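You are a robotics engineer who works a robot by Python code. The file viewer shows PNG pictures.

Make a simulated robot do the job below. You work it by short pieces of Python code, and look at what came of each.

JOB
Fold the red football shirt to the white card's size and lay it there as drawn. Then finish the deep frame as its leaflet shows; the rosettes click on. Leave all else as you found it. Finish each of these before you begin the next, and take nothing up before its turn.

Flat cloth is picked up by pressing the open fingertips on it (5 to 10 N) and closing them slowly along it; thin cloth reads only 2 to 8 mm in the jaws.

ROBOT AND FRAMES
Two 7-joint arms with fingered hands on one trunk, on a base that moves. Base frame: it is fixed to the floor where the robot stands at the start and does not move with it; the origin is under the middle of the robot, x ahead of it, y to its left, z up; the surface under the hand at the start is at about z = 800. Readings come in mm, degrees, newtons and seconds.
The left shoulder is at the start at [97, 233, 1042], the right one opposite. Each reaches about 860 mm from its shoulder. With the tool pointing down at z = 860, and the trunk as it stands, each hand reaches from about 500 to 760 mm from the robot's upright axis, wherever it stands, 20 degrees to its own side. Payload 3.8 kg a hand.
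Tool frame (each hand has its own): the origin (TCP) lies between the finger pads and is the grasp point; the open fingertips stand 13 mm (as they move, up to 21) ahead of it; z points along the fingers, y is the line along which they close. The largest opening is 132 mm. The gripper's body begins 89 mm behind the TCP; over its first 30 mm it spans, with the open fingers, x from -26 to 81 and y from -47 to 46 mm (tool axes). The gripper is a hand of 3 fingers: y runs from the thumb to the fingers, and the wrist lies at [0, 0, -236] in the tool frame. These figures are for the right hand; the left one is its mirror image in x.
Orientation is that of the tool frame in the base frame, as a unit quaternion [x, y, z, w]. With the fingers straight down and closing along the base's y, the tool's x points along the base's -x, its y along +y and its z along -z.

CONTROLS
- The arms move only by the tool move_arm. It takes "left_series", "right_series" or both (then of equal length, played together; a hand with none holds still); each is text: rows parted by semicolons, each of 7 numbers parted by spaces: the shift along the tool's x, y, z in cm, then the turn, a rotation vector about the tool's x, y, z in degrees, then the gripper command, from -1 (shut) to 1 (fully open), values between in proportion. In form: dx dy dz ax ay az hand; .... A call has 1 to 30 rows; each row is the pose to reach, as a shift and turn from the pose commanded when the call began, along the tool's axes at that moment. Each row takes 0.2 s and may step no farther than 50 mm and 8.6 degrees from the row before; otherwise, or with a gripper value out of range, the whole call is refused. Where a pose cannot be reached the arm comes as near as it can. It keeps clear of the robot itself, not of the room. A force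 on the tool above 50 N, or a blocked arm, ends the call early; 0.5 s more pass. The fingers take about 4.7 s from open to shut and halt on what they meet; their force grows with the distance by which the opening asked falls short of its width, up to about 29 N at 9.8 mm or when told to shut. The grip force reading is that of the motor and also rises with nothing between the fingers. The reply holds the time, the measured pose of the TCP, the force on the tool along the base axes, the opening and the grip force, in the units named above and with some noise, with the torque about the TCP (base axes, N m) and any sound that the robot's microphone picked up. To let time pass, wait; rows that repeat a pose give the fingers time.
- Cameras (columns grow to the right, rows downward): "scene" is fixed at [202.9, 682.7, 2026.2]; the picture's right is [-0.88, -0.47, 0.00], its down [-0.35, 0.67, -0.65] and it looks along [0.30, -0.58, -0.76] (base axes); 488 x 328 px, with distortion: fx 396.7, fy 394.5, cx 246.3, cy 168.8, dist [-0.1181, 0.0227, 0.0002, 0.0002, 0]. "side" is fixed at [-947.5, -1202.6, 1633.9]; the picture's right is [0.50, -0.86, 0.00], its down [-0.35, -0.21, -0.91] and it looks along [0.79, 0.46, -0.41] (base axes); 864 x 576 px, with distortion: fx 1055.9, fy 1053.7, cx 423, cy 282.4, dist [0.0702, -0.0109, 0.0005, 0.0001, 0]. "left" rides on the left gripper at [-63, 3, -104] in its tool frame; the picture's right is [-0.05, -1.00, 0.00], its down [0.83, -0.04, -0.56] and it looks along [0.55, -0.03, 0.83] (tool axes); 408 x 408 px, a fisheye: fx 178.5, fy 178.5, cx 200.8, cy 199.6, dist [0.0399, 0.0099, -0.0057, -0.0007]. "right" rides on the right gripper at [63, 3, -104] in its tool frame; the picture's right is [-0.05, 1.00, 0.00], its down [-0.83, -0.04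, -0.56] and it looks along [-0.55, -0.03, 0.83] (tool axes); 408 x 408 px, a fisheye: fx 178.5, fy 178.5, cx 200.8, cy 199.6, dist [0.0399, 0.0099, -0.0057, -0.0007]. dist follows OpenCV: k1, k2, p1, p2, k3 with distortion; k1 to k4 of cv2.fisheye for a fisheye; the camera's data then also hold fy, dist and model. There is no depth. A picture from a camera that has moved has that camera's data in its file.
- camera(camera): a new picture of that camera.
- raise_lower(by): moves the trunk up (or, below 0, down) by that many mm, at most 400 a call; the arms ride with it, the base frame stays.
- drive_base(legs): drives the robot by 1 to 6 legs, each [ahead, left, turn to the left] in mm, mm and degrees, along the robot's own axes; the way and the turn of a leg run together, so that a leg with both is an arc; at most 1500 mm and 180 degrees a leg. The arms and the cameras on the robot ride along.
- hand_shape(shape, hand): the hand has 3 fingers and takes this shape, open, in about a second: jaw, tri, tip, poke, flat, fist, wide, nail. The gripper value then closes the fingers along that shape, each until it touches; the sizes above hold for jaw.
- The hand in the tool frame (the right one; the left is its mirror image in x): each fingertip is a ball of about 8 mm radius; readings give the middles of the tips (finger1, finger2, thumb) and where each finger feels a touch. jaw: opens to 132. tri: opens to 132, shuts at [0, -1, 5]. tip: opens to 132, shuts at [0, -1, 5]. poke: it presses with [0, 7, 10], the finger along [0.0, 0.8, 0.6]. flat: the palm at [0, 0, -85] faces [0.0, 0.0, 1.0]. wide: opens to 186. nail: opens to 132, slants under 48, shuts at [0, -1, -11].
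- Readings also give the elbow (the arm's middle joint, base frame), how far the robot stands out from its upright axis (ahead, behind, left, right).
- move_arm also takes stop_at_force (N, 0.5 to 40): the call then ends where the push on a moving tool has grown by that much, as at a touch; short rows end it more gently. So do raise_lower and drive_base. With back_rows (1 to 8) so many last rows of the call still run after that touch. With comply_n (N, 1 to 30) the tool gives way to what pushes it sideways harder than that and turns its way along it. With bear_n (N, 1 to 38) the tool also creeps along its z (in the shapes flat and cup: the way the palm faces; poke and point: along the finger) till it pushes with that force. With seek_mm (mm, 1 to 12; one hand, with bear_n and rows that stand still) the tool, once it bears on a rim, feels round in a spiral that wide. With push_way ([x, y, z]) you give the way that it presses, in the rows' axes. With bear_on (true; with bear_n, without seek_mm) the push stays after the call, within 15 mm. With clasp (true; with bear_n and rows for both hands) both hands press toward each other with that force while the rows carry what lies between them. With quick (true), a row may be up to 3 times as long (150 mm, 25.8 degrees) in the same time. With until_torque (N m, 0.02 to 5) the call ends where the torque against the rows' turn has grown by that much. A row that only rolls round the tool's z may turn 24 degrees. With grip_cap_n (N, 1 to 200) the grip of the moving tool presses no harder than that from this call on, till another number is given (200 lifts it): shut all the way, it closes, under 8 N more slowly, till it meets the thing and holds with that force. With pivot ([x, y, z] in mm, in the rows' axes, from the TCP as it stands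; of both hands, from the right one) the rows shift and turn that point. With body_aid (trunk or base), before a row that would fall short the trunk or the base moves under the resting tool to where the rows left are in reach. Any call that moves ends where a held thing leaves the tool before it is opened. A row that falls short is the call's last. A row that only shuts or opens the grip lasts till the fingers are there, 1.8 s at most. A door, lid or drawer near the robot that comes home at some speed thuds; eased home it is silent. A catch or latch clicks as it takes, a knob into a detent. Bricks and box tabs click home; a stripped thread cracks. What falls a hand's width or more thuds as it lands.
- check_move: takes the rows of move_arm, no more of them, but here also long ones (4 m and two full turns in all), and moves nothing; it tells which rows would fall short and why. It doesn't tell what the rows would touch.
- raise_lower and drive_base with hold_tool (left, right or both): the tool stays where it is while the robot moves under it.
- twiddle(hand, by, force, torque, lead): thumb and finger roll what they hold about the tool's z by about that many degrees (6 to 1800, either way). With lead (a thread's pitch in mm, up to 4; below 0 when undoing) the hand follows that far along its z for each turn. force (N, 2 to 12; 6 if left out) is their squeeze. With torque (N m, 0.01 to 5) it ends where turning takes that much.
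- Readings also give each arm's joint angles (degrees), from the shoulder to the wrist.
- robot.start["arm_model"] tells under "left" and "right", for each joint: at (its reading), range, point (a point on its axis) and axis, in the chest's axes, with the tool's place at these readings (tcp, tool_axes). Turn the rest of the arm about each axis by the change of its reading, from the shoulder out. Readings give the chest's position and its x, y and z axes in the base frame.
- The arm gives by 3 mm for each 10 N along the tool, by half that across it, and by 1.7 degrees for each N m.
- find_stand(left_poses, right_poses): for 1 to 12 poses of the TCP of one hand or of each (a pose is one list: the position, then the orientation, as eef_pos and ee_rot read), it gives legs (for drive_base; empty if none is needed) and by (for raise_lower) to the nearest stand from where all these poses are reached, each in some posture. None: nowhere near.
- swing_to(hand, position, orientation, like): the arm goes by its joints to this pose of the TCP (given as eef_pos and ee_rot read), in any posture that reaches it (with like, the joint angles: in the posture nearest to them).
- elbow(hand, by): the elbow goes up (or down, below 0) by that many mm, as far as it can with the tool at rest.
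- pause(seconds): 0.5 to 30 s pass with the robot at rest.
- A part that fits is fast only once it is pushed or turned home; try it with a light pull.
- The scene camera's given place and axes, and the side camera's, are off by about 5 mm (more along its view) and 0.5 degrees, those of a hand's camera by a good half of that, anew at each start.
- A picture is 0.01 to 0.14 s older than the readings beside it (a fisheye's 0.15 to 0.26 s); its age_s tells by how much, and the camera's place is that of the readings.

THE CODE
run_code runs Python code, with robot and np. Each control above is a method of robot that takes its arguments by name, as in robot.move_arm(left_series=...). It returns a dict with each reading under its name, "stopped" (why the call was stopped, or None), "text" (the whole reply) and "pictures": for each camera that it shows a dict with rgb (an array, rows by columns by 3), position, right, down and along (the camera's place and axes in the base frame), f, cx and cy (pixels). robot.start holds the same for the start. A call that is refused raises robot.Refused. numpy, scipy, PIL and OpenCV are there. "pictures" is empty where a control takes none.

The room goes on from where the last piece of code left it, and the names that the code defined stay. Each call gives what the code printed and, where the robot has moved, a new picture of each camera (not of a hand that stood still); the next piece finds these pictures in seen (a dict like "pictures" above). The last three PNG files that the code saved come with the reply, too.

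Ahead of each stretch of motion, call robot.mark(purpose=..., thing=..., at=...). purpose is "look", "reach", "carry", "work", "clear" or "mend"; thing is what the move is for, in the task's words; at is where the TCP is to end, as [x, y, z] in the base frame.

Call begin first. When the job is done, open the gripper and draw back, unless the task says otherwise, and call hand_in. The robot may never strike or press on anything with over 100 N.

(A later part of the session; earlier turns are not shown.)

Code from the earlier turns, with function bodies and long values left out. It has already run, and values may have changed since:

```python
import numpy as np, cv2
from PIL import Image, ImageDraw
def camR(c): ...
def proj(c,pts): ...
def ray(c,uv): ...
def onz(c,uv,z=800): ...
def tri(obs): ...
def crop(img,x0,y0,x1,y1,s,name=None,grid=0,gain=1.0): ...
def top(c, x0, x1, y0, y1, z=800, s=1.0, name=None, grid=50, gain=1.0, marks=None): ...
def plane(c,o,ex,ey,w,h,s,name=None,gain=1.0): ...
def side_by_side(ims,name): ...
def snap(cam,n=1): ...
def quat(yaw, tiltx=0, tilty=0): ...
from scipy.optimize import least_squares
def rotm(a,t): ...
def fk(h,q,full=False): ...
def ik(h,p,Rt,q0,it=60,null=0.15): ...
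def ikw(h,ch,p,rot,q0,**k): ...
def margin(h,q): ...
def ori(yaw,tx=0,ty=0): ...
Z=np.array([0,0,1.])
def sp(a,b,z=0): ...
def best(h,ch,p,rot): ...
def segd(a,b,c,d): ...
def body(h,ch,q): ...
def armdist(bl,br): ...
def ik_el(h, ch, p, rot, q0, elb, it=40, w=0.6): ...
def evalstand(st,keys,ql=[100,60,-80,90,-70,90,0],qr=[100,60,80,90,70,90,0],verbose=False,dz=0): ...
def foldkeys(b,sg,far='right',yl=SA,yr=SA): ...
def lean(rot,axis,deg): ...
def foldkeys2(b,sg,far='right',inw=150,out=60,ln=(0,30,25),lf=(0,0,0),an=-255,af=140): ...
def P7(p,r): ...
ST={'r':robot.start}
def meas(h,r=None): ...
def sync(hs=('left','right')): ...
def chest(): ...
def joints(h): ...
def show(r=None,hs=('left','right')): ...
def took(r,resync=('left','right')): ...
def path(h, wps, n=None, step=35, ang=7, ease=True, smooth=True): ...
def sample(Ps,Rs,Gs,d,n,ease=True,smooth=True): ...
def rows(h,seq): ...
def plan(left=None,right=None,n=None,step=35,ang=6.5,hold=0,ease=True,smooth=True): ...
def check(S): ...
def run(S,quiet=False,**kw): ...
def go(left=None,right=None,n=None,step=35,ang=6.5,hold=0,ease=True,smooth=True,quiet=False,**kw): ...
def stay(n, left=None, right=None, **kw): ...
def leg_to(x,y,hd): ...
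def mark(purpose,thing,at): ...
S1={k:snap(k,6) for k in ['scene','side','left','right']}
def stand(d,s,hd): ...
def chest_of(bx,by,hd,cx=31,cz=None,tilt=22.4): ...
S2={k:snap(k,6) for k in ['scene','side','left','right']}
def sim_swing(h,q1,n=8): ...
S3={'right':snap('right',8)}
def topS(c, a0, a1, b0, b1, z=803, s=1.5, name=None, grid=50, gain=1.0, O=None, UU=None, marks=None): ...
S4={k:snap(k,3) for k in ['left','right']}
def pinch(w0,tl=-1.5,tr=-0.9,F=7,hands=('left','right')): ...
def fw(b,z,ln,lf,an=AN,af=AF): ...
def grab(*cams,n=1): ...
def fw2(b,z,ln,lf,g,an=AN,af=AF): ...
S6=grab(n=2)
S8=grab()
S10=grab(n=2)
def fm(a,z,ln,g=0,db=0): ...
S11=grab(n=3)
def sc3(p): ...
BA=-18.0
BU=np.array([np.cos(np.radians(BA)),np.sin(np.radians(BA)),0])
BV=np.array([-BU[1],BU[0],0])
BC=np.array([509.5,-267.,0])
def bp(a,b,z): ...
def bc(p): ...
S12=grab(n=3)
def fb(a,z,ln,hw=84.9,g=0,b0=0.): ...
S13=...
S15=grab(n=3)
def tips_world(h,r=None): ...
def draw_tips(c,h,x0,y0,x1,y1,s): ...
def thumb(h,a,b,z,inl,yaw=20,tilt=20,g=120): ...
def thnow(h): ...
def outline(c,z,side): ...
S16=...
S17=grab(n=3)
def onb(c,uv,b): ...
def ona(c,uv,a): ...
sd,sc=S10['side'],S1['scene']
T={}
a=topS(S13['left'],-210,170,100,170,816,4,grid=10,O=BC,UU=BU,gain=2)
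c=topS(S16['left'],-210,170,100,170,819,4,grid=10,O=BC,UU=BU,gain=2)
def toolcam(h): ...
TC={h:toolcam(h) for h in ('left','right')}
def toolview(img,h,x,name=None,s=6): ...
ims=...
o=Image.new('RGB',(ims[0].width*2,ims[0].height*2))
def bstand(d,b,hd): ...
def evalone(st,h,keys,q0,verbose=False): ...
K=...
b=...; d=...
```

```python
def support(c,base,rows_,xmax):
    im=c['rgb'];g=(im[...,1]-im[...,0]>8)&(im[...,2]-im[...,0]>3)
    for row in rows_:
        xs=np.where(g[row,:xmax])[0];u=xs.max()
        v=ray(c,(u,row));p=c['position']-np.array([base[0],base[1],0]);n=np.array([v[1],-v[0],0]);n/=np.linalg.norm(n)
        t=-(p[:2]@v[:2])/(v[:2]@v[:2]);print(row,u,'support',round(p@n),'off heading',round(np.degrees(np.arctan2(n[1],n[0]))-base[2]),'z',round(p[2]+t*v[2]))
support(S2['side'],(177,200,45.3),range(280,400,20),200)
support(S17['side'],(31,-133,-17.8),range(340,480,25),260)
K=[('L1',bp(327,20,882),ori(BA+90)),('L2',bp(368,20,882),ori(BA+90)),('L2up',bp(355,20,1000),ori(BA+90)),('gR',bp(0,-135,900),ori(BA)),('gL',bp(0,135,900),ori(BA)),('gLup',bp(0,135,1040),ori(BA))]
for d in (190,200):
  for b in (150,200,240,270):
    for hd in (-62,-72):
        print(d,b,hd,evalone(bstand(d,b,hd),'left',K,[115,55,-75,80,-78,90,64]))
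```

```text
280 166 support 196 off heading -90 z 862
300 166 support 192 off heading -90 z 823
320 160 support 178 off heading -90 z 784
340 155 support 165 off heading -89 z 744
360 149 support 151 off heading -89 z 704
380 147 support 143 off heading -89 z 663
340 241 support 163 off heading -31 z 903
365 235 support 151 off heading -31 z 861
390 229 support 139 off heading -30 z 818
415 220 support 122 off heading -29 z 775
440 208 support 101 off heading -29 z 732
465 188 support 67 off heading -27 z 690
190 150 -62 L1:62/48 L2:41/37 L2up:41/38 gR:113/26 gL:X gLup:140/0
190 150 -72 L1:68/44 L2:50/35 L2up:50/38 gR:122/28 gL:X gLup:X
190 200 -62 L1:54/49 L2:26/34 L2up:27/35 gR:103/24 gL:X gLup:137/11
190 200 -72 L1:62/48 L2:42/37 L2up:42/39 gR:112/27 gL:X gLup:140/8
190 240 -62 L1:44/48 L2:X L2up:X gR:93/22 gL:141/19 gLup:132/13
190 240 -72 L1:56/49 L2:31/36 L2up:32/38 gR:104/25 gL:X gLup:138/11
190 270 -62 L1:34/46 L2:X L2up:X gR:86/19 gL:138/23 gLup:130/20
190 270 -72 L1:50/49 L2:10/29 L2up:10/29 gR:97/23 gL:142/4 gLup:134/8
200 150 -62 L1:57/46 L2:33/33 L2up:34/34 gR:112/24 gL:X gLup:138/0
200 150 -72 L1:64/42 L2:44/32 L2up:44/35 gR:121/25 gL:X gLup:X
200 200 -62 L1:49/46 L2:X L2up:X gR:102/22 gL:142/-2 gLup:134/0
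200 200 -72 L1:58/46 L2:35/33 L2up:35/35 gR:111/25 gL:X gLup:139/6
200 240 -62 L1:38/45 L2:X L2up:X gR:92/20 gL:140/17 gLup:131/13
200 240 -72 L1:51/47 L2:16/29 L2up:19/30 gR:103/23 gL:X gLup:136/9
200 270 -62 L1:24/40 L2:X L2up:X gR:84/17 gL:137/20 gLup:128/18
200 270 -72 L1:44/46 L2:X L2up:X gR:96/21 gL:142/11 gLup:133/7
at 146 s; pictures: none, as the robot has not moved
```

```python
stA=bstand(196,160,-62)
mark('reach','long liner',bp(327,0,882))
r=took(robot.drive_base(legs=[leg_to(*stA)]));show(r);print(r['robot x, y, heading'],stA,bc(r['chest position']),bc(meas('left')[0]))
S=plan(left=[(bp(300,20,1075),ori(BA+90),20)]);c=check(S)
```

```text
t 148.8 stopped: None
  left [341.5, -451.7, 992.3] F [0.3, 0.0, 0.4] T [0.0, 0.04, -0.01] w 120.8 gf 0.1 q [118, 60, -77, 97, -75, 93, 64]
  right [121.8, -487.7, 983.8] F [-0.7, -0.4, -0.2] T [0.06, -0.13, 0.01] w 120.0 gf 0.0 q [122, 54, -82, 95, -74, 89, 67]
[127.4, 27.7, -80.6] (123.35883463681128, 26.69882603095047, -80.0) [-440.1  134.7 1112.2] [-102.7 -227.6  992.3]
check: every row is in reach
left fingertips at the last pose, as now bent (base frame): [[740.0, -308.0, 1069.0], [733.0, -330.0, 1069.0], [867.0, -361.0, 1071.0]]
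at 149 s; pictures: scene, right, left, side
```

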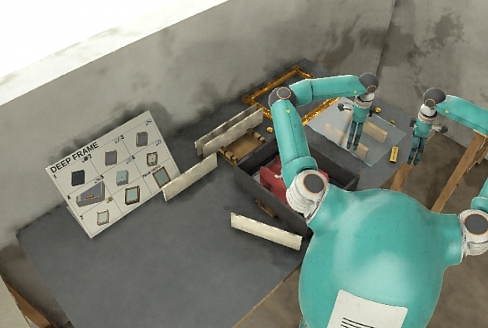

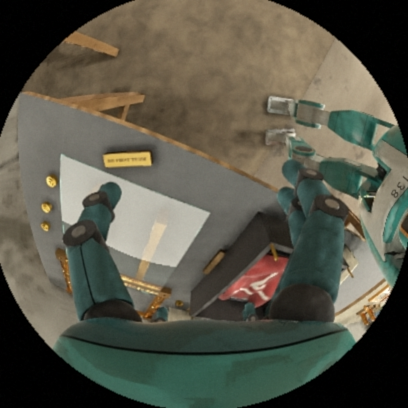

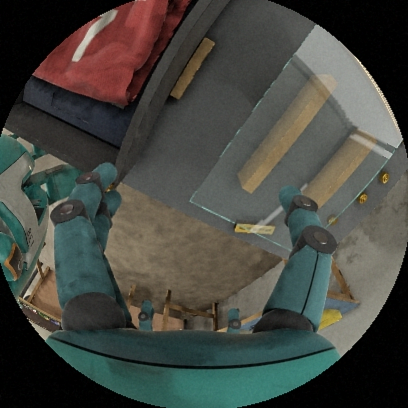

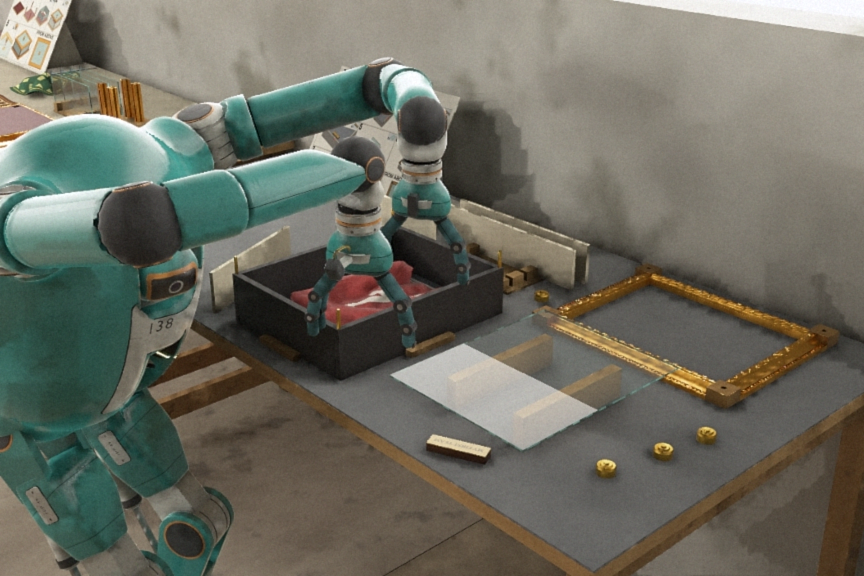

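```python
S19=grab(n=3)
r=go(left=[(bp(327,12,985),ori(BA+90),22)],step=42)
S20=grab('left',n=5)
a=topS(S20['left'],230,420,-220,220,886,3.6,grid=10,O=BC,UU=BU,gain=1.1,name='a.png')
crop(S20['left'],120,0,300,340,4,'b.png',grid=20,gain=1.1)
```

```text
t 152.0 stopped: None
  left [824.9, -355.8, 984.7] F [0.0, -0.3, 0.3] T [0.05, -0.01, -0.02] w 23.2 gf 0.0 q [102, 93, -79, 54, -78, 95, 47]
  | left joints allow a turn about the tool's z of: [220.0, -120.0]
at 152 s; pictures: scene, left, side, a.png, b.png
```

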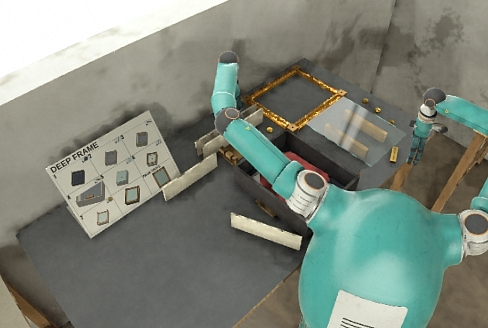

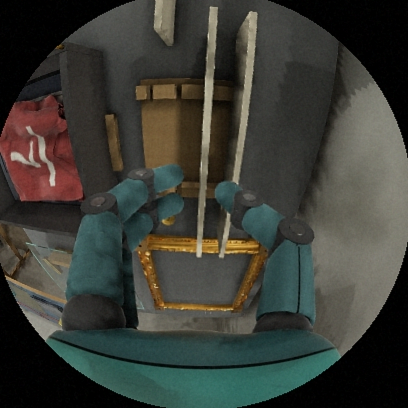

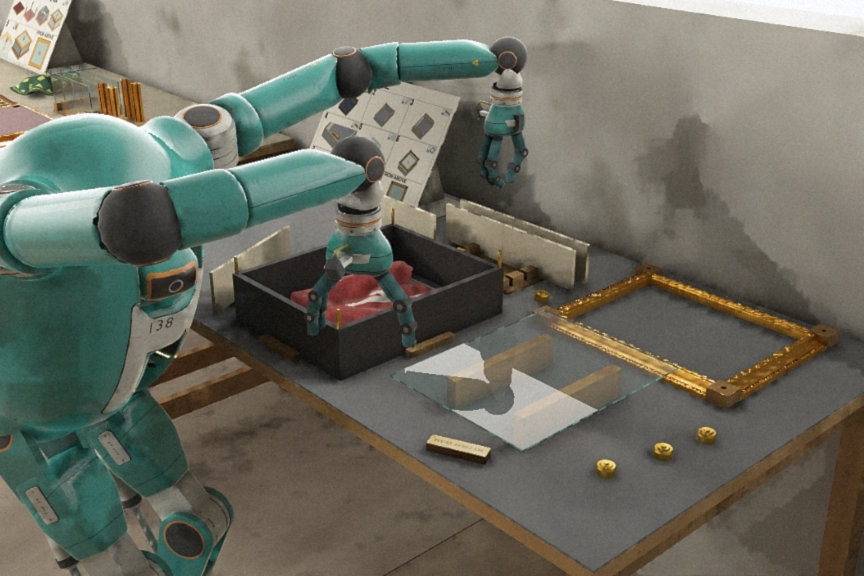

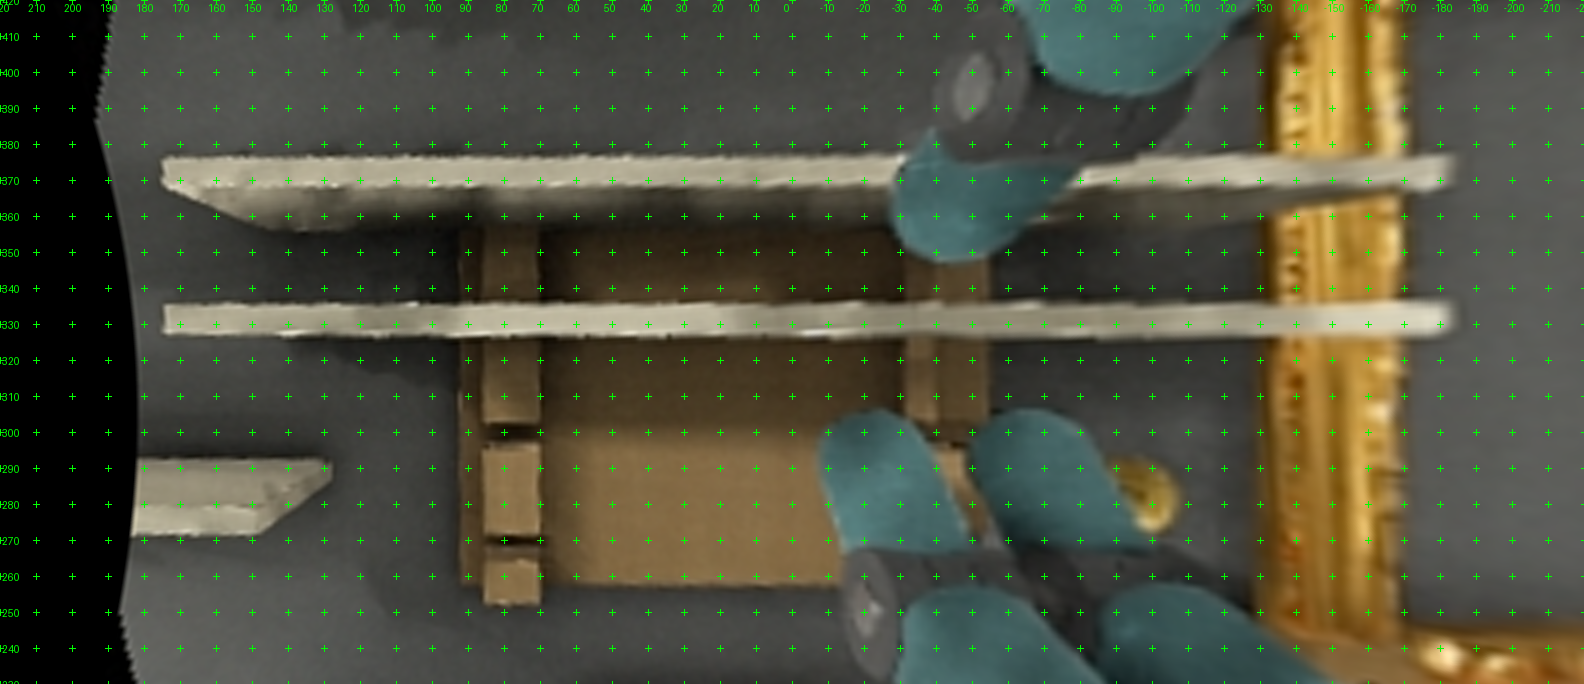

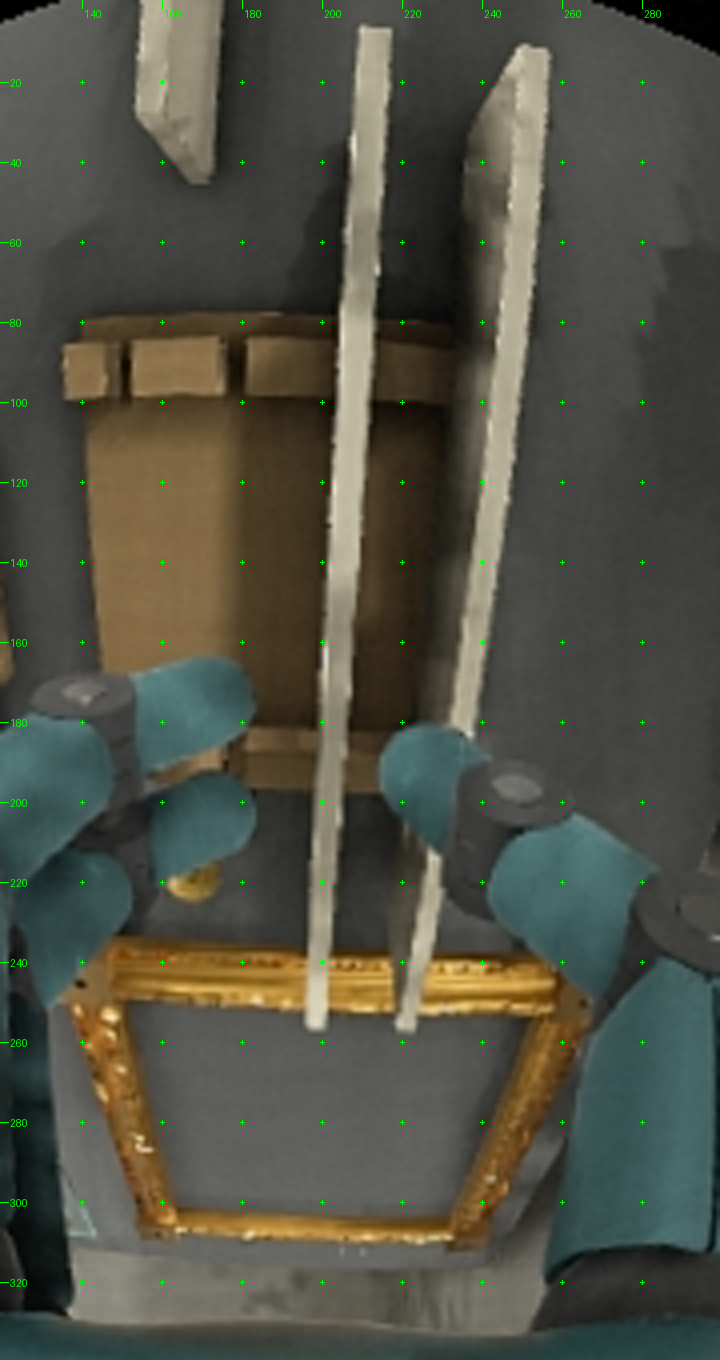

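```python
from scipy.ndimage import map_coordinates
NOM={}
for h,sx in (('left',-1),('right',1)):
    c=TC[h];NOM[h]=dict(c)
# average the told mounting over many readings
def mount(h,n=12):
    ps=[];Rs=[]
    for i in range(n):
        r=robot.camera(camera=h);c=r['pictures'][h]
        if h+'_eef_pos' not in r: return None
        p,ro=meas(h,r);ps.append(ro.inv().apply(c['position']-p));Rs.append(ro.as_matrix().T@camR(c).T)
    return np.mean(ps,0),np.std(ps,0),np.mean(Rs,0).T
print(mount('left'))
pp=np.array([robot.camera(camera='left')['pictures']['left']['position'] for i in range(10)]);print(pp.mean(0),pp.std(0))
def ball_edges(img,c,t,angs):
    # radial search for the teal silhouette round the predicted ball
    u0=proj(c,t);rad=8/np.linalg.norm(t-c['position'])*c['f']
    im=img.astype(float);f=(im[...,1]+im[...,2])/2-im[...,0];f=f/(im.mean(2)+25)
    out=[]
    for a in angs:
        d=np.array([np.cos(np.radians(a)),-np.sin(np.radians(a))]);rr=np.arange(rad-5,rad+6,0.1)
        v=map_coordinates(f,[u0[1]+rr*d[1],u0[0]+rr*d[0]],order=1);lo,hi=v[-8:].mean(),v[:8].mean()
        if hi-lo<0.12: continue
        k=np.where(v<(lo+hi)/2)[0]
        if len(k): out.append(u0+rr[k[0]]*d)
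    return out
def fit_mount(h,sets):
    c=dict(TC[h]);c['position']=np.array([-63.,3,-104]) if h=='left' else np.array([63.,3,-104]);obs=[]
    for img,tips in sets:
        for i,t in enumerate(np.array(tips,float)):
            inner_right=(t[1]>0)==(h=='left')
            angs=range(-20,91,10) if inner_right else range(90,201,10)
            for e in ball_edges(img['rgb'],c,t,angs): obs.append((t,ray(c,e)))
    def res(x):
        return np.r_[[np.linalg.norm(np.cross(t-(c['position']+x[:3]),v))-x[3] for t,v in obs],x[:3]/3*0.6]
    s=least_squares(res,[0,0,0,8],loss='soft_l1',f_scale=0.4);print(h,len(obs),np.round(s.x,2),np.std(res(s.x)));return s.x[:3]
def tipsw(h,w):
    sx=-1 if h=='left' else 1;return [[12*sx,w/2+8,5.2],[-12*sx,w/2+8,5.4],[0,-w/2-9,4.2]]
DM={'left':fit_mount('left',[(S4['left'],tipsw('left',60)),(S20['left'],ST['r']['left_fingertips']),(S15['left'],tipsw('left',119.6)),(S1['left'],tipsw('left',132)),(S10['left'],tipsw('left',65.5))]),
    'right':fit_mount('right',[(S4['right'],tipsw('right',59.6)),(S15['right'],tipsw('right',119.6)),(S3['right'],tipsw('right',132)),(S10['right'],tipsw('right',65.5)),(S6['right'],tipsw('right',44.8))])}
```

```text
None
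[ 840.8 -294.6 1088.6] [0.00000000e+00 5.68434189e-14 2.27373675e-13]
left 179 [-1.06 -1.8   2.52  8.65] 1.0188981518181732
right 180 [ 0.25  0.77 -2.26  8.02] 0.5377272953285644
at 152 s; pictures: none, as the robot has not moved
```

```python
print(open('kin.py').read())
S21=grab('scene','side','left','right',n=4)
crop(S21['scene'],0,0,488,328,3,'a.png');crop(S21['side'],0,0,864,576,1.8,'b.png');crop(S21['left'],0,0,408,408,3,'c.png',grid=20)
print(ST['r']['text'])
```

```text
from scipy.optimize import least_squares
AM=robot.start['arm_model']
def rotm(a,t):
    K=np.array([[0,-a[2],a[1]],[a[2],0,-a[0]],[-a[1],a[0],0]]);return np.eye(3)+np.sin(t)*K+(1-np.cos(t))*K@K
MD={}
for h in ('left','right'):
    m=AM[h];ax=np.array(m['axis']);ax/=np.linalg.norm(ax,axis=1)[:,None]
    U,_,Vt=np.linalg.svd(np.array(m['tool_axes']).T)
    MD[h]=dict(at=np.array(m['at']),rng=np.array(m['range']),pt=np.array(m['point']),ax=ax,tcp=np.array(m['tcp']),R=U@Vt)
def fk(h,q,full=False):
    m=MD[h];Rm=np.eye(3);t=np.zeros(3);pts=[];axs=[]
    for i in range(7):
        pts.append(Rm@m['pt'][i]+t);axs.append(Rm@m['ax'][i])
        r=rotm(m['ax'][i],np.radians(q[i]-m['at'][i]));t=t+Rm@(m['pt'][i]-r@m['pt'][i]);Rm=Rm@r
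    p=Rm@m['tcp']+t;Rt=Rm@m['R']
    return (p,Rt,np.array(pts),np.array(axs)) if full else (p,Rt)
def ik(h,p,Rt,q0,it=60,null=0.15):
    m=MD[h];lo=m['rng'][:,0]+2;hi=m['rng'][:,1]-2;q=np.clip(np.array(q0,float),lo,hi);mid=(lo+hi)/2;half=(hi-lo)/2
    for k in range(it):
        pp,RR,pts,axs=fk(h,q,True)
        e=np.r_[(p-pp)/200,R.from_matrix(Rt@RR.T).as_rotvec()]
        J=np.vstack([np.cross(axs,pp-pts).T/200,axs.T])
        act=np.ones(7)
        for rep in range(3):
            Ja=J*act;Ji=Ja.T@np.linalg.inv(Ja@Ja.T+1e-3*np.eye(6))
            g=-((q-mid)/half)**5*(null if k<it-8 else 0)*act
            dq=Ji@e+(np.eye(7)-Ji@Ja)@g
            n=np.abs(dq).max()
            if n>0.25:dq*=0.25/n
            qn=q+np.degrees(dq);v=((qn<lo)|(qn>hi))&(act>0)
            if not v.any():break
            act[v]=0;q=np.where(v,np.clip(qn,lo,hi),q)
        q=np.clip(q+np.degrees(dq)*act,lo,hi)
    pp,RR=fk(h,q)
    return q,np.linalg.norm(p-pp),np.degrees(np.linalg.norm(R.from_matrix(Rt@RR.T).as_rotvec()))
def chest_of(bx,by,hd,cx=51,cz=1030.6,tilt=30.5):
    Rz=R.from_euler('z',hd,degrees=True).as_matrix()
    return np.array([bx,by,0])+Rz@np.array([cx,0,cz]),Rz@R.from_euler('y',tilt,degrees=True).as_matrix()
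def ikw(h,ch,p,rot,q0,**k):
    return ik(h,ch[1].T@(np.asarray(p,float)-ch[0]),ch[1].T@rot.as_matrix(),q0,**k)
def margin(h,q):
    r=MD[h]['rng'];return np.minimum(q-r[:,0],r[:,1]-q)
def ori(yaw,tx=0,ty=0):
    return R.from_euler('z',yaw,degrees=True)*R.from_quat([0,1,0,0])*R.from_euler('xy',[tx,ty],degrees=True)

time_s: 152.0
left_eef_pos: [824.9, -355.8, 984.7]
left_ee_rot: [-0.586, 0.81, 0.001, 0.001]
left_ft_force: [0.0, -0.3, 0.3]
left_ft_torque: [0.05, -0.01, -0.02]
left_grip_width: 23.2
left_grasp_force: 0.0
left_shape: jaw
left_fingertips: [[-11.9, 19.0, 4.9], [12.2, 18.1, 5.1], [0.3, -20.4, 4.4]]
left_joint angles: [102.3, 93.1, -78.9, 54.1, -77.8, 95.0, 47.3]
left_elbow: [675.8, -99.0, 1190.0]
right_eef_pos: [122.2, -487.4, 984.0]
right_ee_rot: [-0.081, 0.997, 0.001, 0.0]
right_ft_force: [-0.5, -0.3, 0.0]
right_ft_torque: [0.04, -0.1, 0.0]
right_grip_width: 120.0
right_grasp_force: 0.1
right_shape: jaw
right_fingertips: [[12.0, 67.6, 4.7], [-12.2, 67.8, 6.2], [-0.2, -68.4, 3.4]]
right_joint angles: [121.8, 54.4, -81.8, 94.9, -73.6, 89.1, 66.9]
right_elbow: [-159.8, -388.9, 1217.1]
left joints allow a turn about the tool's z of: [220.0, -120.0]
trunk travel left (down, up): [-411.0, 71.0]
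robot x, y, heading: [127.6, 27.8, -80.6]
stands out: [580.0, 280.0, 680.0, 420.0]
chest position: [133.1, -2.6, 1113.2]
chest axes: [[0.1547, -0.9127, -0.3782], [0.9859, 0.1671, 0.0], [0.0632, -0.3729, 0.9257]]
at 152 s; pictures: a.png, b.png, c.png
```

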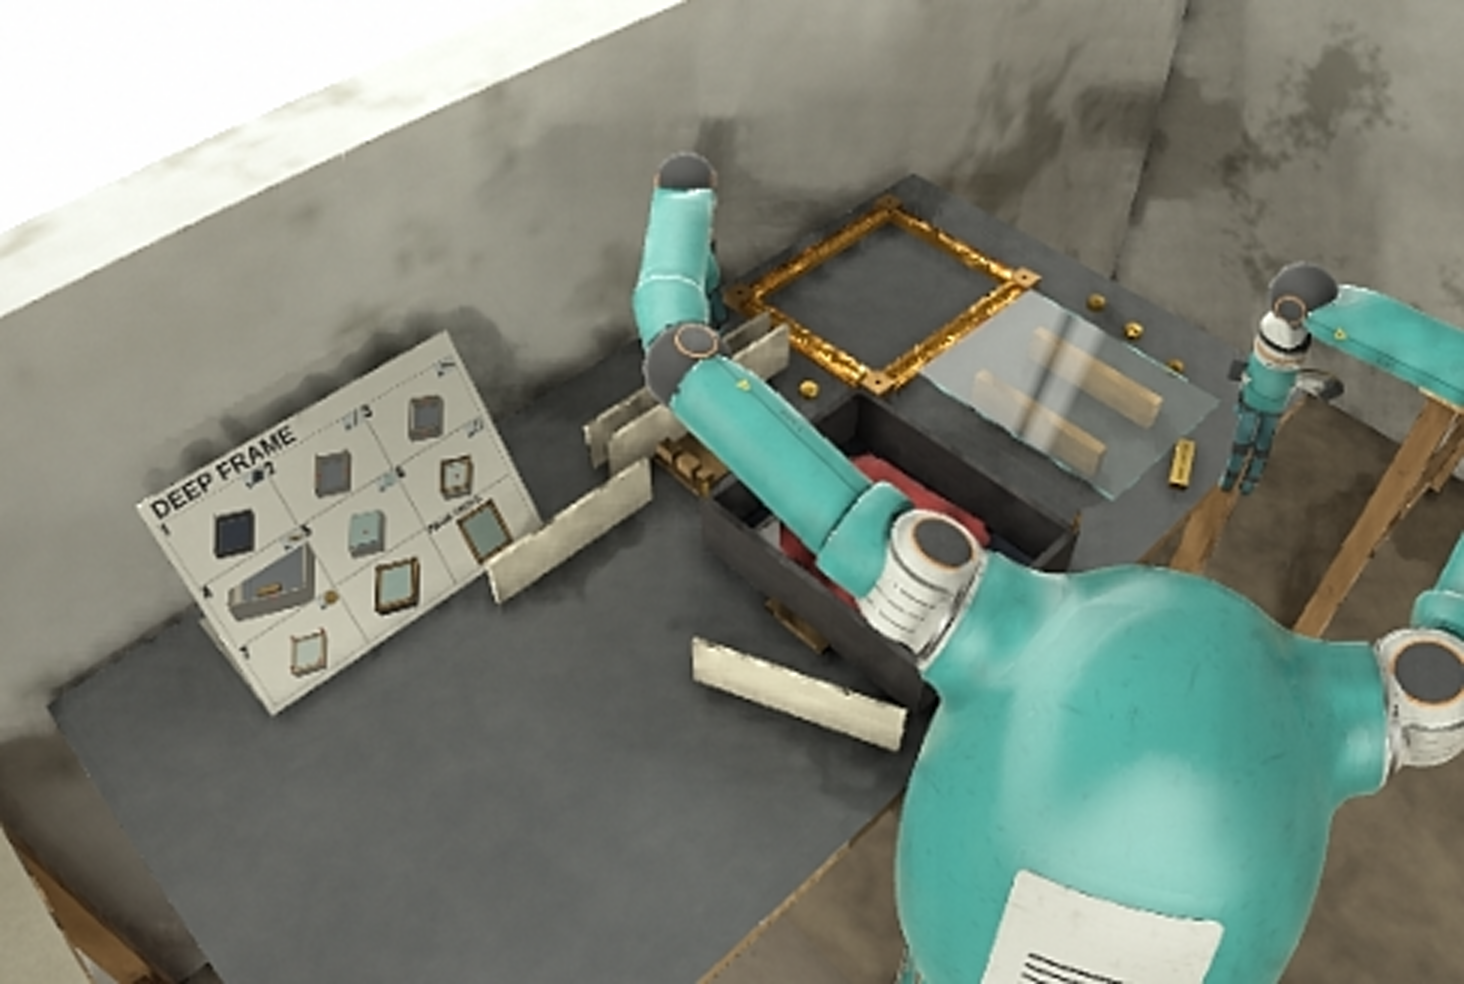

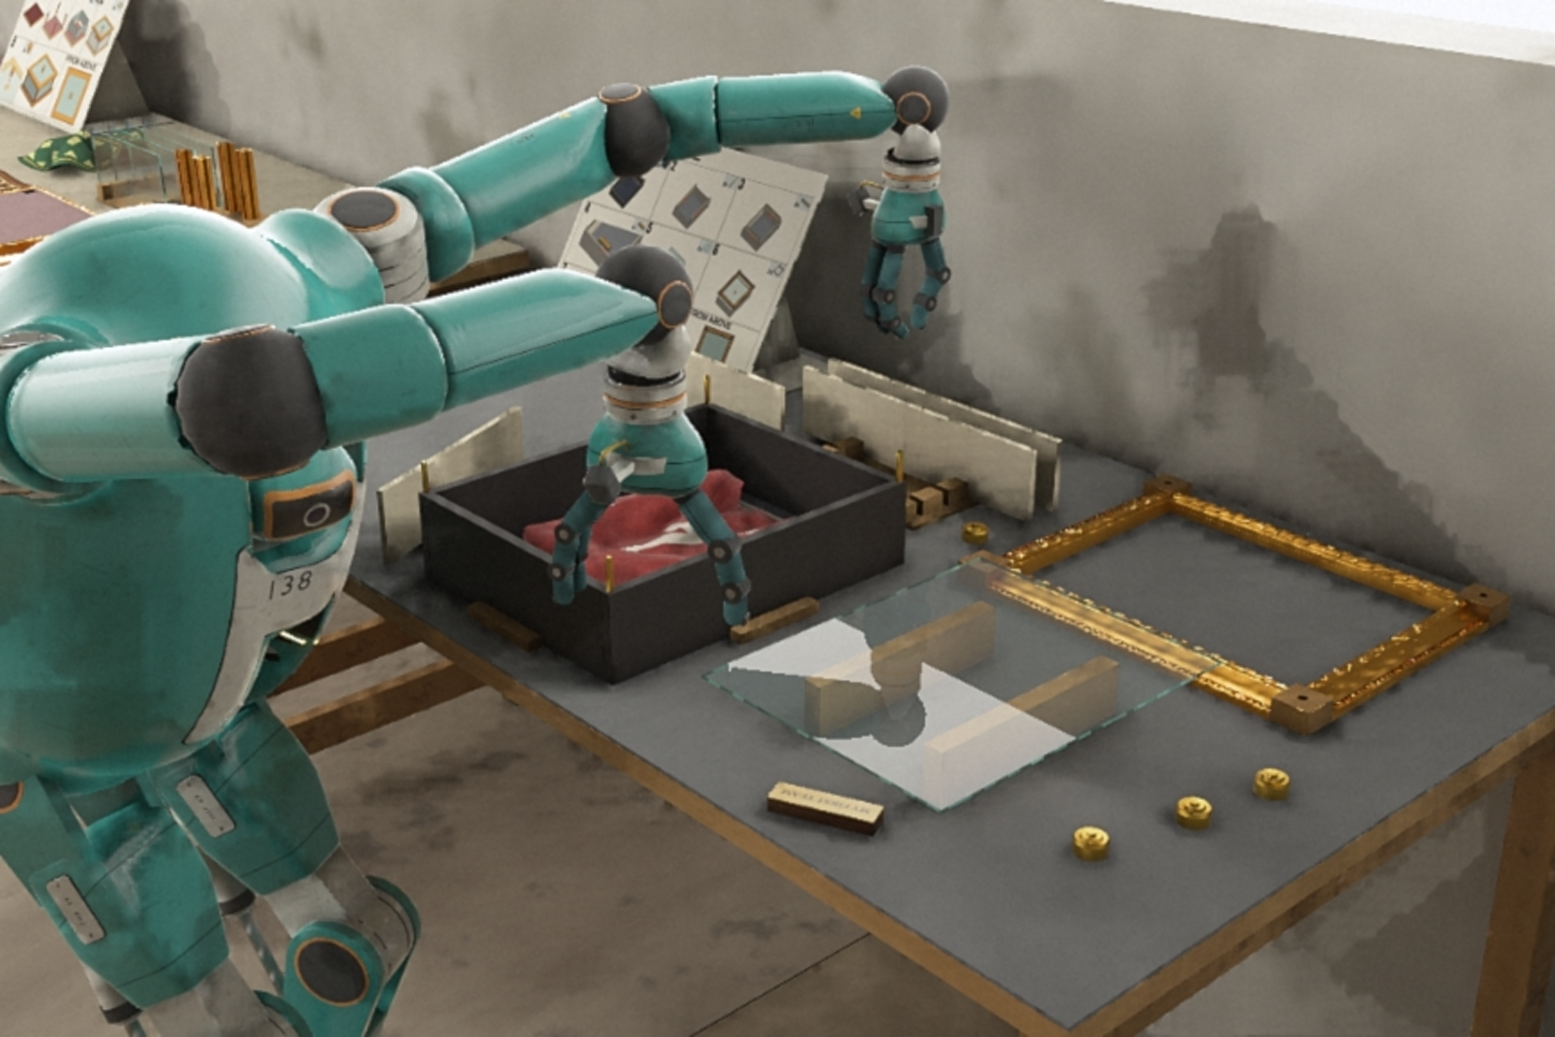

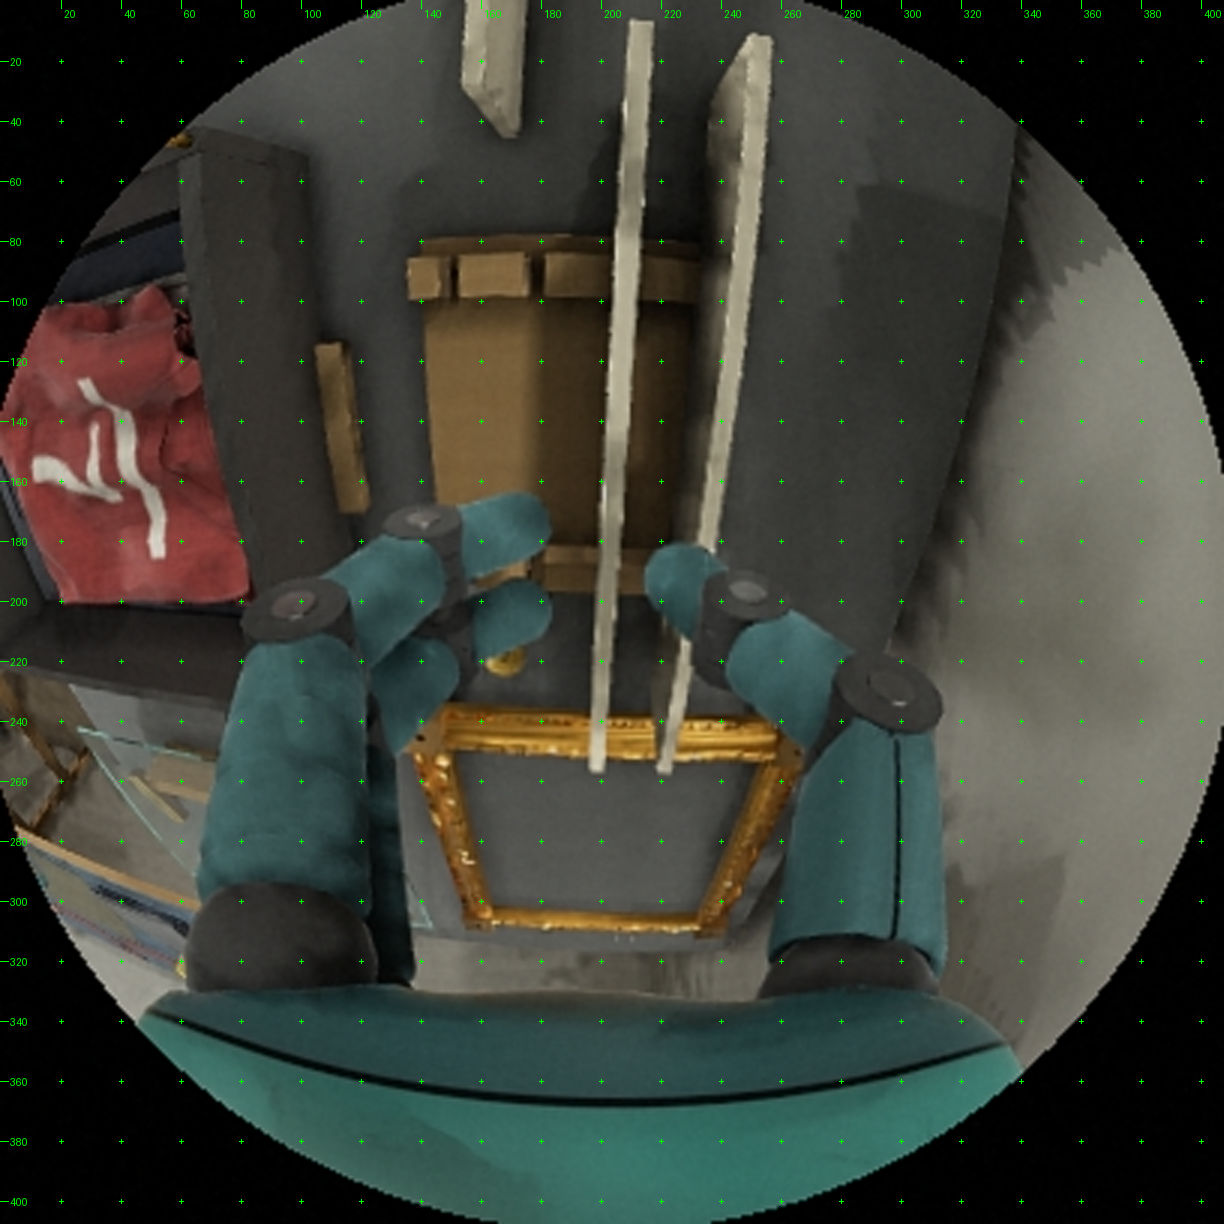

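```python
rL=ori(BA+90)
mark('reach','long liner',bp(332.3,-1,887))
go(left=[(bp(332.3,-1,935),rL,22),(bp(332.3,-1,909),rL,22)],step=25)
S22=grab('left','side',n=3)
im1=draw_tips(S22['left'],'left',140,120,270,330,5)
im2=crop(S22['side'],430,130,620,310,5)
side_by_side([im1,im2],'a.png')
print(bc(meas('left')[0]),[bc(t) for t in tips_world('left')])
```

```text
t 153.4 stopped: None
  left [825.7, -370.0, 909.2] F [0.3, 0.1, 0.3] T [-0.01, 0.04, -0.01] w 23.2 gf 0.1 q [96, 90, -84, 54, -73, 84, 47]
  | left joints allow a turn about the tool's z of: [220.0, -120.0]
[ 3.326e+02 -2.000e-01  9.092e+02] [array([313.6,  11.8, 904.3]), array([314.4, -12.3, 904. ]), array([ 3.530e+02, -6.000e-01,  9.048e+02])]
at 153 s; pictures: scene, left, side, a.png
```

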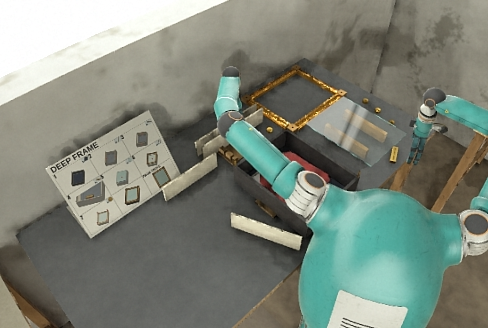

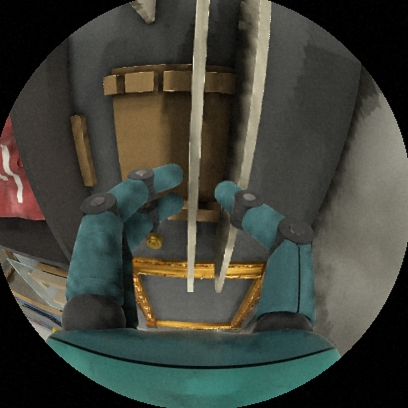

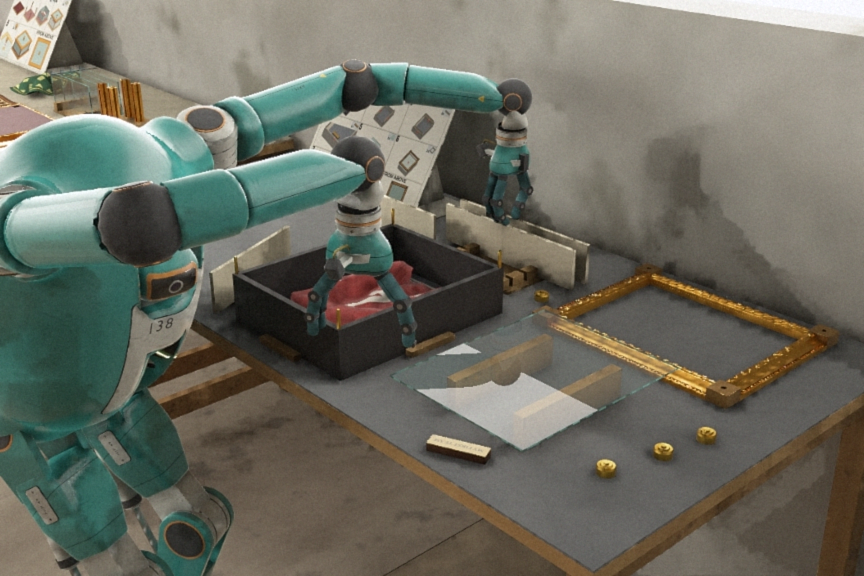

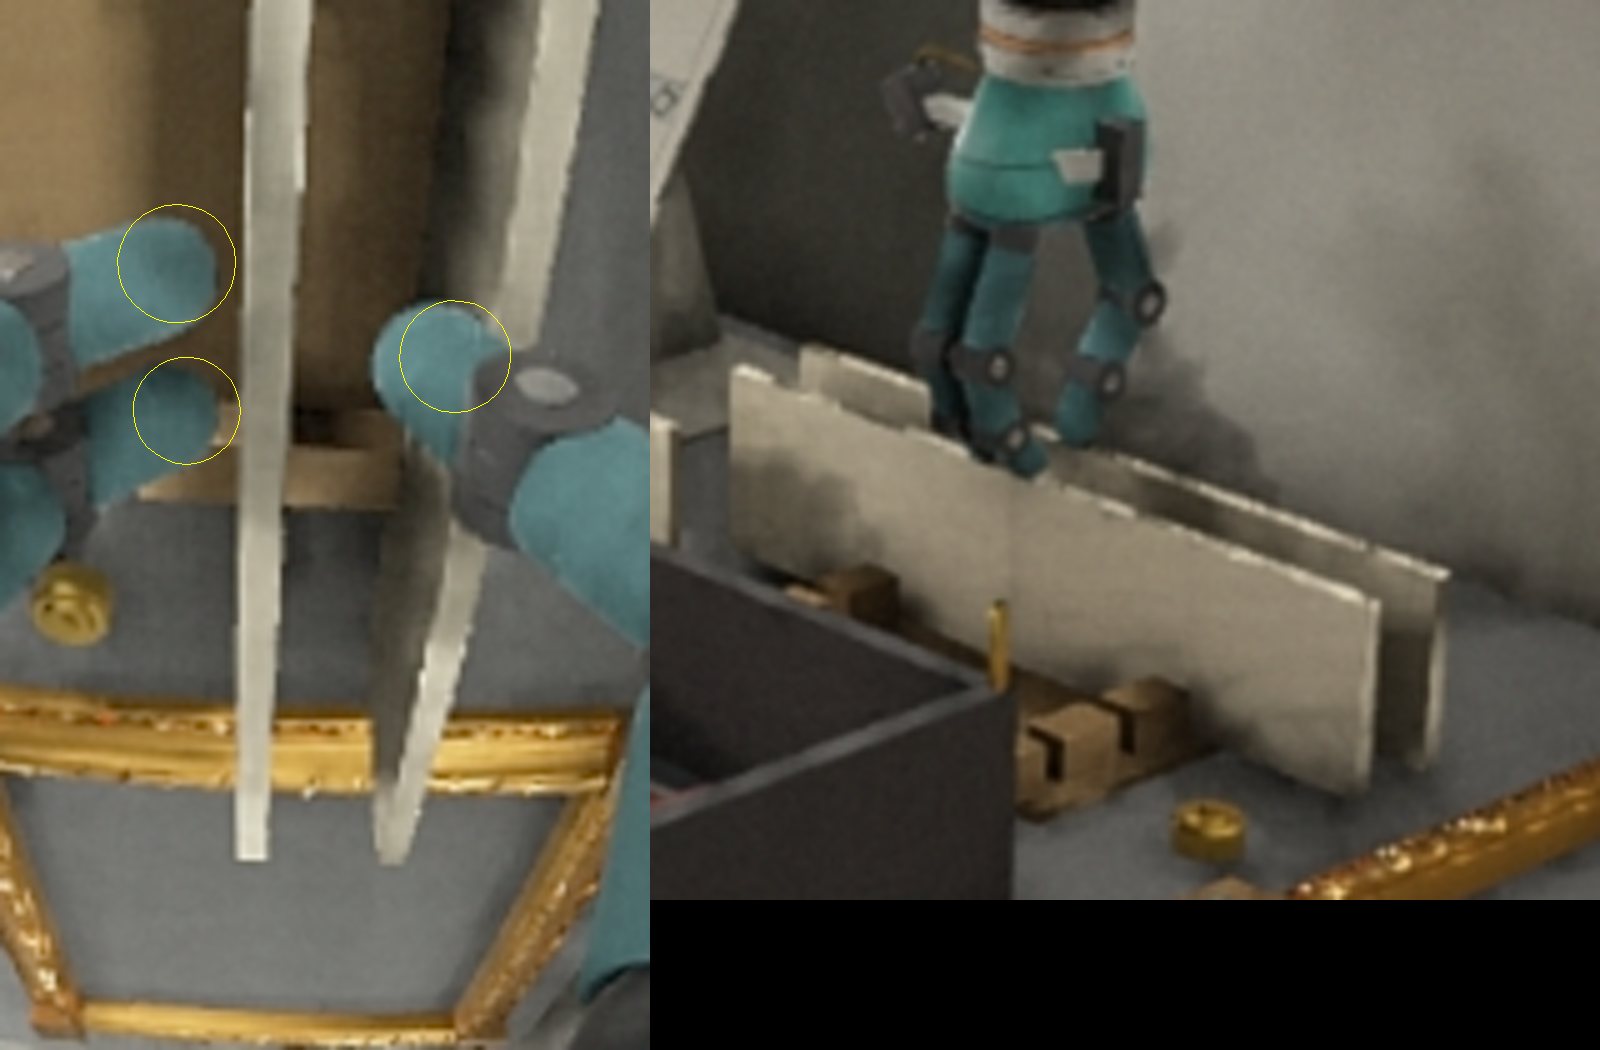

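```python
def corr(c,h,d=None,rv=None):
    # camera with its mount corrected (d in tool axes)
    c2=dict(c);A=camR(c)
    nomR={'left':np.array([[-0.05,-1,0],[0.83,-0.04,-0.56],[0.55,-0.03,0.83]]),'right':np.array([[-0.05,1,0],[-0.83,-0.04,-0.56],[-0.55,-0.03,0.83]])}[h]
    U_,_,Vt=np.linalg.svd(nomR);nomR=U_@Vt
    Rt=A.T@nomR
    c2['position']=np.asarray(c['position'])+Rt@np.asarray(DM[h] if d is None else d)
    return c2
def strip(c,z,bs,a0,a1,thr=None):
    out=[]
    for b in bs:
        aa=np.arange(a0,a1,0.1);v=[]
        for db in (-3,-1.5,0,1.5,3):
            u=proj(c,np.array([bp(a,b+db,z) for a in aa])).astype(np.float32)
            v.append(cv2.remap(c['rgb'].astype(np.float32)[...,2],u[None,:,0],u[None,:,1],cv2.INTER_LINEAR)[0])
        v=np.mean(v,0);k=v.argmax();hi=v[k]
        l=k
        while l>0 and v[l]>(hi+v[:k+1].min())/2: l-=1
        r=k
        while r<len(v)-1 and v[r]>(hi+v[k:].min())/2: r+=1
        out.append((b,round(aa[l],1),round(aa[r],1),round((aa[l]+aa[r])/2,1)))
    return out
for nm,c in (('S21',S21['left']),('S22',S22['left'])):
    for z in (888,):
        print(nm,np.round(bc(c['position']),1),strip(corr(c,'left',[-1.1,-2.8,0]),z,(110,70,30,0,-60,-100,-165),320,345))
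# end of liner in both
for c,uv in ((S21['left'],(198.3,256.6)),(S22['left'],(190.1,291.6))):
    print([bc(onz(c,uv,z)) for z in (884,888,892)])
print(bc(tri([(S21['left'],(198.3,256.6)),(S22['left'],(190.1,291.6))])[0]))
```

```text
S21 [ 323.6   76.1 1088.6] [(110, np.float64(329.5), np.float64(338.6), np.float64(334.1)), (70, np.float64(329.7), np.float64(338.1), np.float64(333.9)), (30, np.float64(329.6), np.float64(338.4), np.float64(334.0)), (0, np.float64(329.3), np.float64(338.0), np.float64(333.7)), (-60, np.float64(329.4), np.float64(338.8), np.float64(334.1)), (-100, np.float64(329.2), np.float64(337.9), np.float64(333.6)), (-165, np.float64(329.9), np.float64(339.0), np.float64(334.5))]
S22 [ 328.4   62.9 1013.4] [(110, np.float64(325.4), np.float64(333.5), np.float64(329.5)), (70, np.float64(325.1), np.float64(333.3), np.float64(329.2)), (30, np.float64(324.6), np.float64(333.1), np.float64(328.9)), (0, np.float64(324.7), np.float64(332.4), np.float64(328.6)), (-60, np.float64(324.1), np.float64(332.3), np.float64(328.2)), (-100, np.float64(323.9), np.float64(332.0), np.float64(328.0)), (-165, np.float64(323.1), np.float64(331.5), np.float64(327.3))]
[array([ 331.5, -184.2,  884. ]), array([ 331.4, -179.1,  888. ]), array([ 331.2, -174. ,  892. ])]
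[array([ 324.8, -189.7,  884. ]), array([ 324.9, -181.9,  888. ]), array([ 325. , -174.1,  892. ])]
[ 328.1 -168.9  895.3]
at 153 s; pictures: none, as the robot has not moved
```

```python
S22b=grab('left',n=3)
print(ST['r']['robot x, y, heading'],ST['r']['chest position'],ST['r']['left_ee_rot'],S22['left'].get('age_s'),S22b['left'].get('age_s'))
for c in (S21['left'],S22['left'],S22b['left']): print(np.round(bc(c['position']),1),np.round(camR(c)@np.array([BU,BV,Z]).T,4).tolist())
ims=[topS(c,220,420,-250,200,826,2,grid=50,gain=1.3,O=BC,UU=BU) for c in (S21['left'],S22['left'],S22b['left'])]
o=Image.new('RGB',(900,1200))
for i,im in enumerate(ims): o.paste(im,(0,400*i))
o.save('a.png')
print(strip(corr(S22b['left'],'left',[-1.1,-2.8,0]),888,(110,70,30,0,-60,-100,-165),320,345))
```

```text
[127.6, 27.8, -80.6] [133.1, -2.7, 1112.4] [-0.586, 0.811, 0.0, 0.002] 0.245 0.245
[ 323.6   76.1 1088.6] [[0.9988, 0.0486, -0.001], [0.0411, -0.8317, 0.5537], [0.0261, -0.5531, -0.8327]]
[ 328.4   62.9 1013.4] [[0.9989, 0.0483, 0.0019], [0.0393, -0.8321, 0.5533], [0.0283, -0.5527, -0.833]]
[ 328.4   62.9 1013.4] [[0.9989, 0.0483, 0.0019], [0.0393, -0.8321, 0.5533], [0.0283, -0.5527, -0.833]]
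[(110, np.float64(325.4), np.float64(333.5), np.float64(329.5)), (70, np.float64(325.1), np.float64(333.3), np.float64(329.2)), (30, np.float64(324.6), np.float64(333.1), np.float64(328.9)), (0, np.float64(324.7), np.float64(332.4), np.float64(328.6)), (-60, np.float64(324.1), np.float64(332.4), np.float64(328.3)), (-100, np.float64(323.8), np.float64(332.0), np.float64(327.9)), (-165, np.float64(323.1), np.float64(331.5), np.float64(327.3))]
at 153 s; pictures: a.png
```

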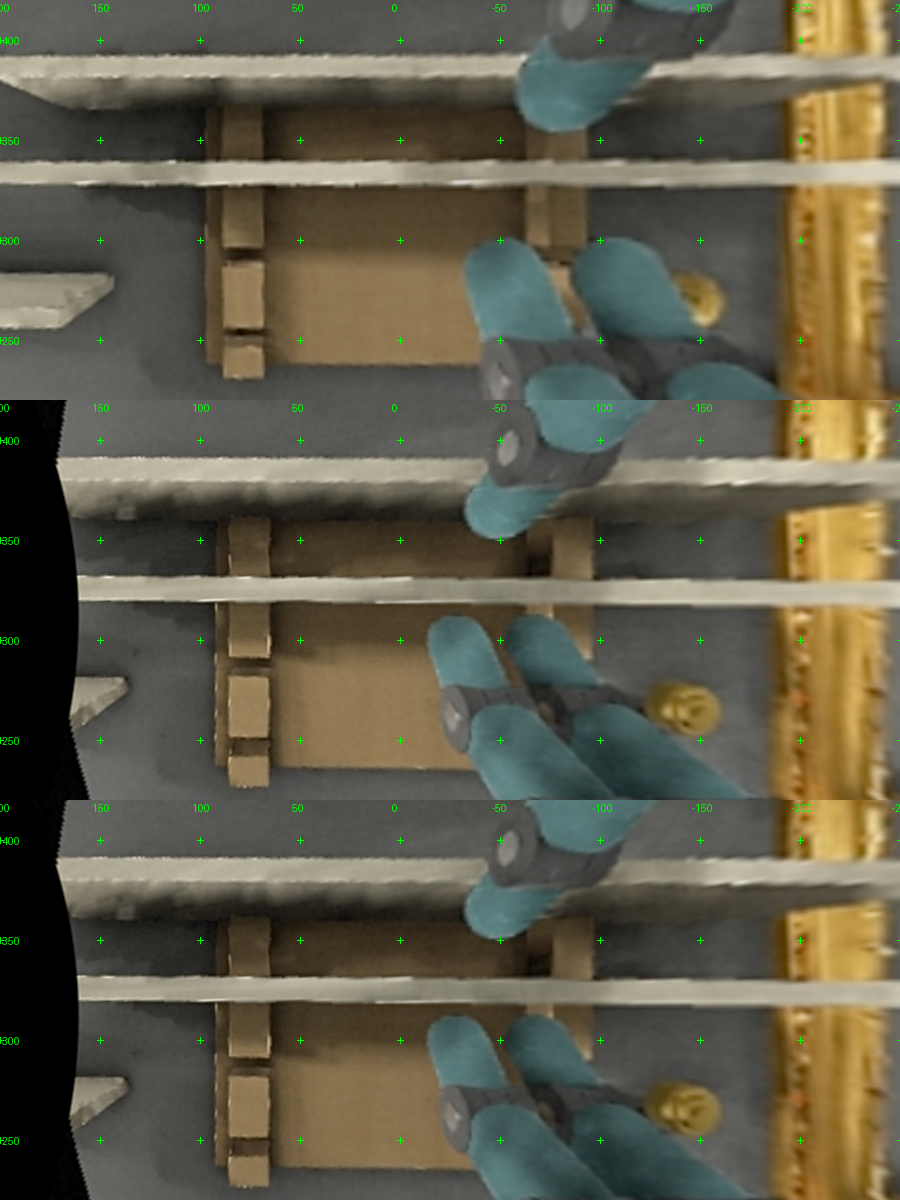

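```python
go(left=[(bp(328.6,-1,900),rL,22),(bp(328.4,-1,889.5),rL,22)],n=3,ease=False)
S23=grab('left','side',n=2)
im1=draw_tips(S23['left'],'left',140,120,270,330,5)
im2=crop(S23['side'],430,130,620,310,5)
side_by_side([im1,im2],'a.png')
print(bc(meas('left')[0]),[bc(t) for t in tips_world('left')])
print(strip(corr(S23['left'],'left',[-1.1,-2.8,0]),891,(110,70,30,-60,-100,-165),318,340))
```

```text
t 154.4 stopped: None
  left [822.3, -368.7, 889.8] F [0.2, -0.1, 0.3] T [0.01, 0.02, 0.0] w 23.2 gf 0.1 q [94, 90, -84, 56, -72, 82, 48]
  | left joints allow a turn about the tool's z of: [220.0, -120.0]
[ 3.289e+02 -1.000e-01  8.898e+02] [array([310. ,  12. , 884.9]), array([310.8, -12.2, 884.6]), array([ 3.493e+02, -5.000e-01,  8.854e+02])]
[(110, np.float64(325.4), np.float64(333.3), np.float64(329.4)), (70, np.float64(325.1), np.float64(333.1), np.float64(329.1)), (30, np.float64(324.8), np.float64(332.4), np.float64(328.6)), (-60, np.float64(324.3), np.float64(331.8), np.float64(328.1)), (-100, np.float64(323.2), np.float64(330.6), np.float64(326.9)), (-165, np.float64(323.6), np.float64(331.4), np.float64(327.5))]
at 154 s; pictures: scene, left, side, a.png
```

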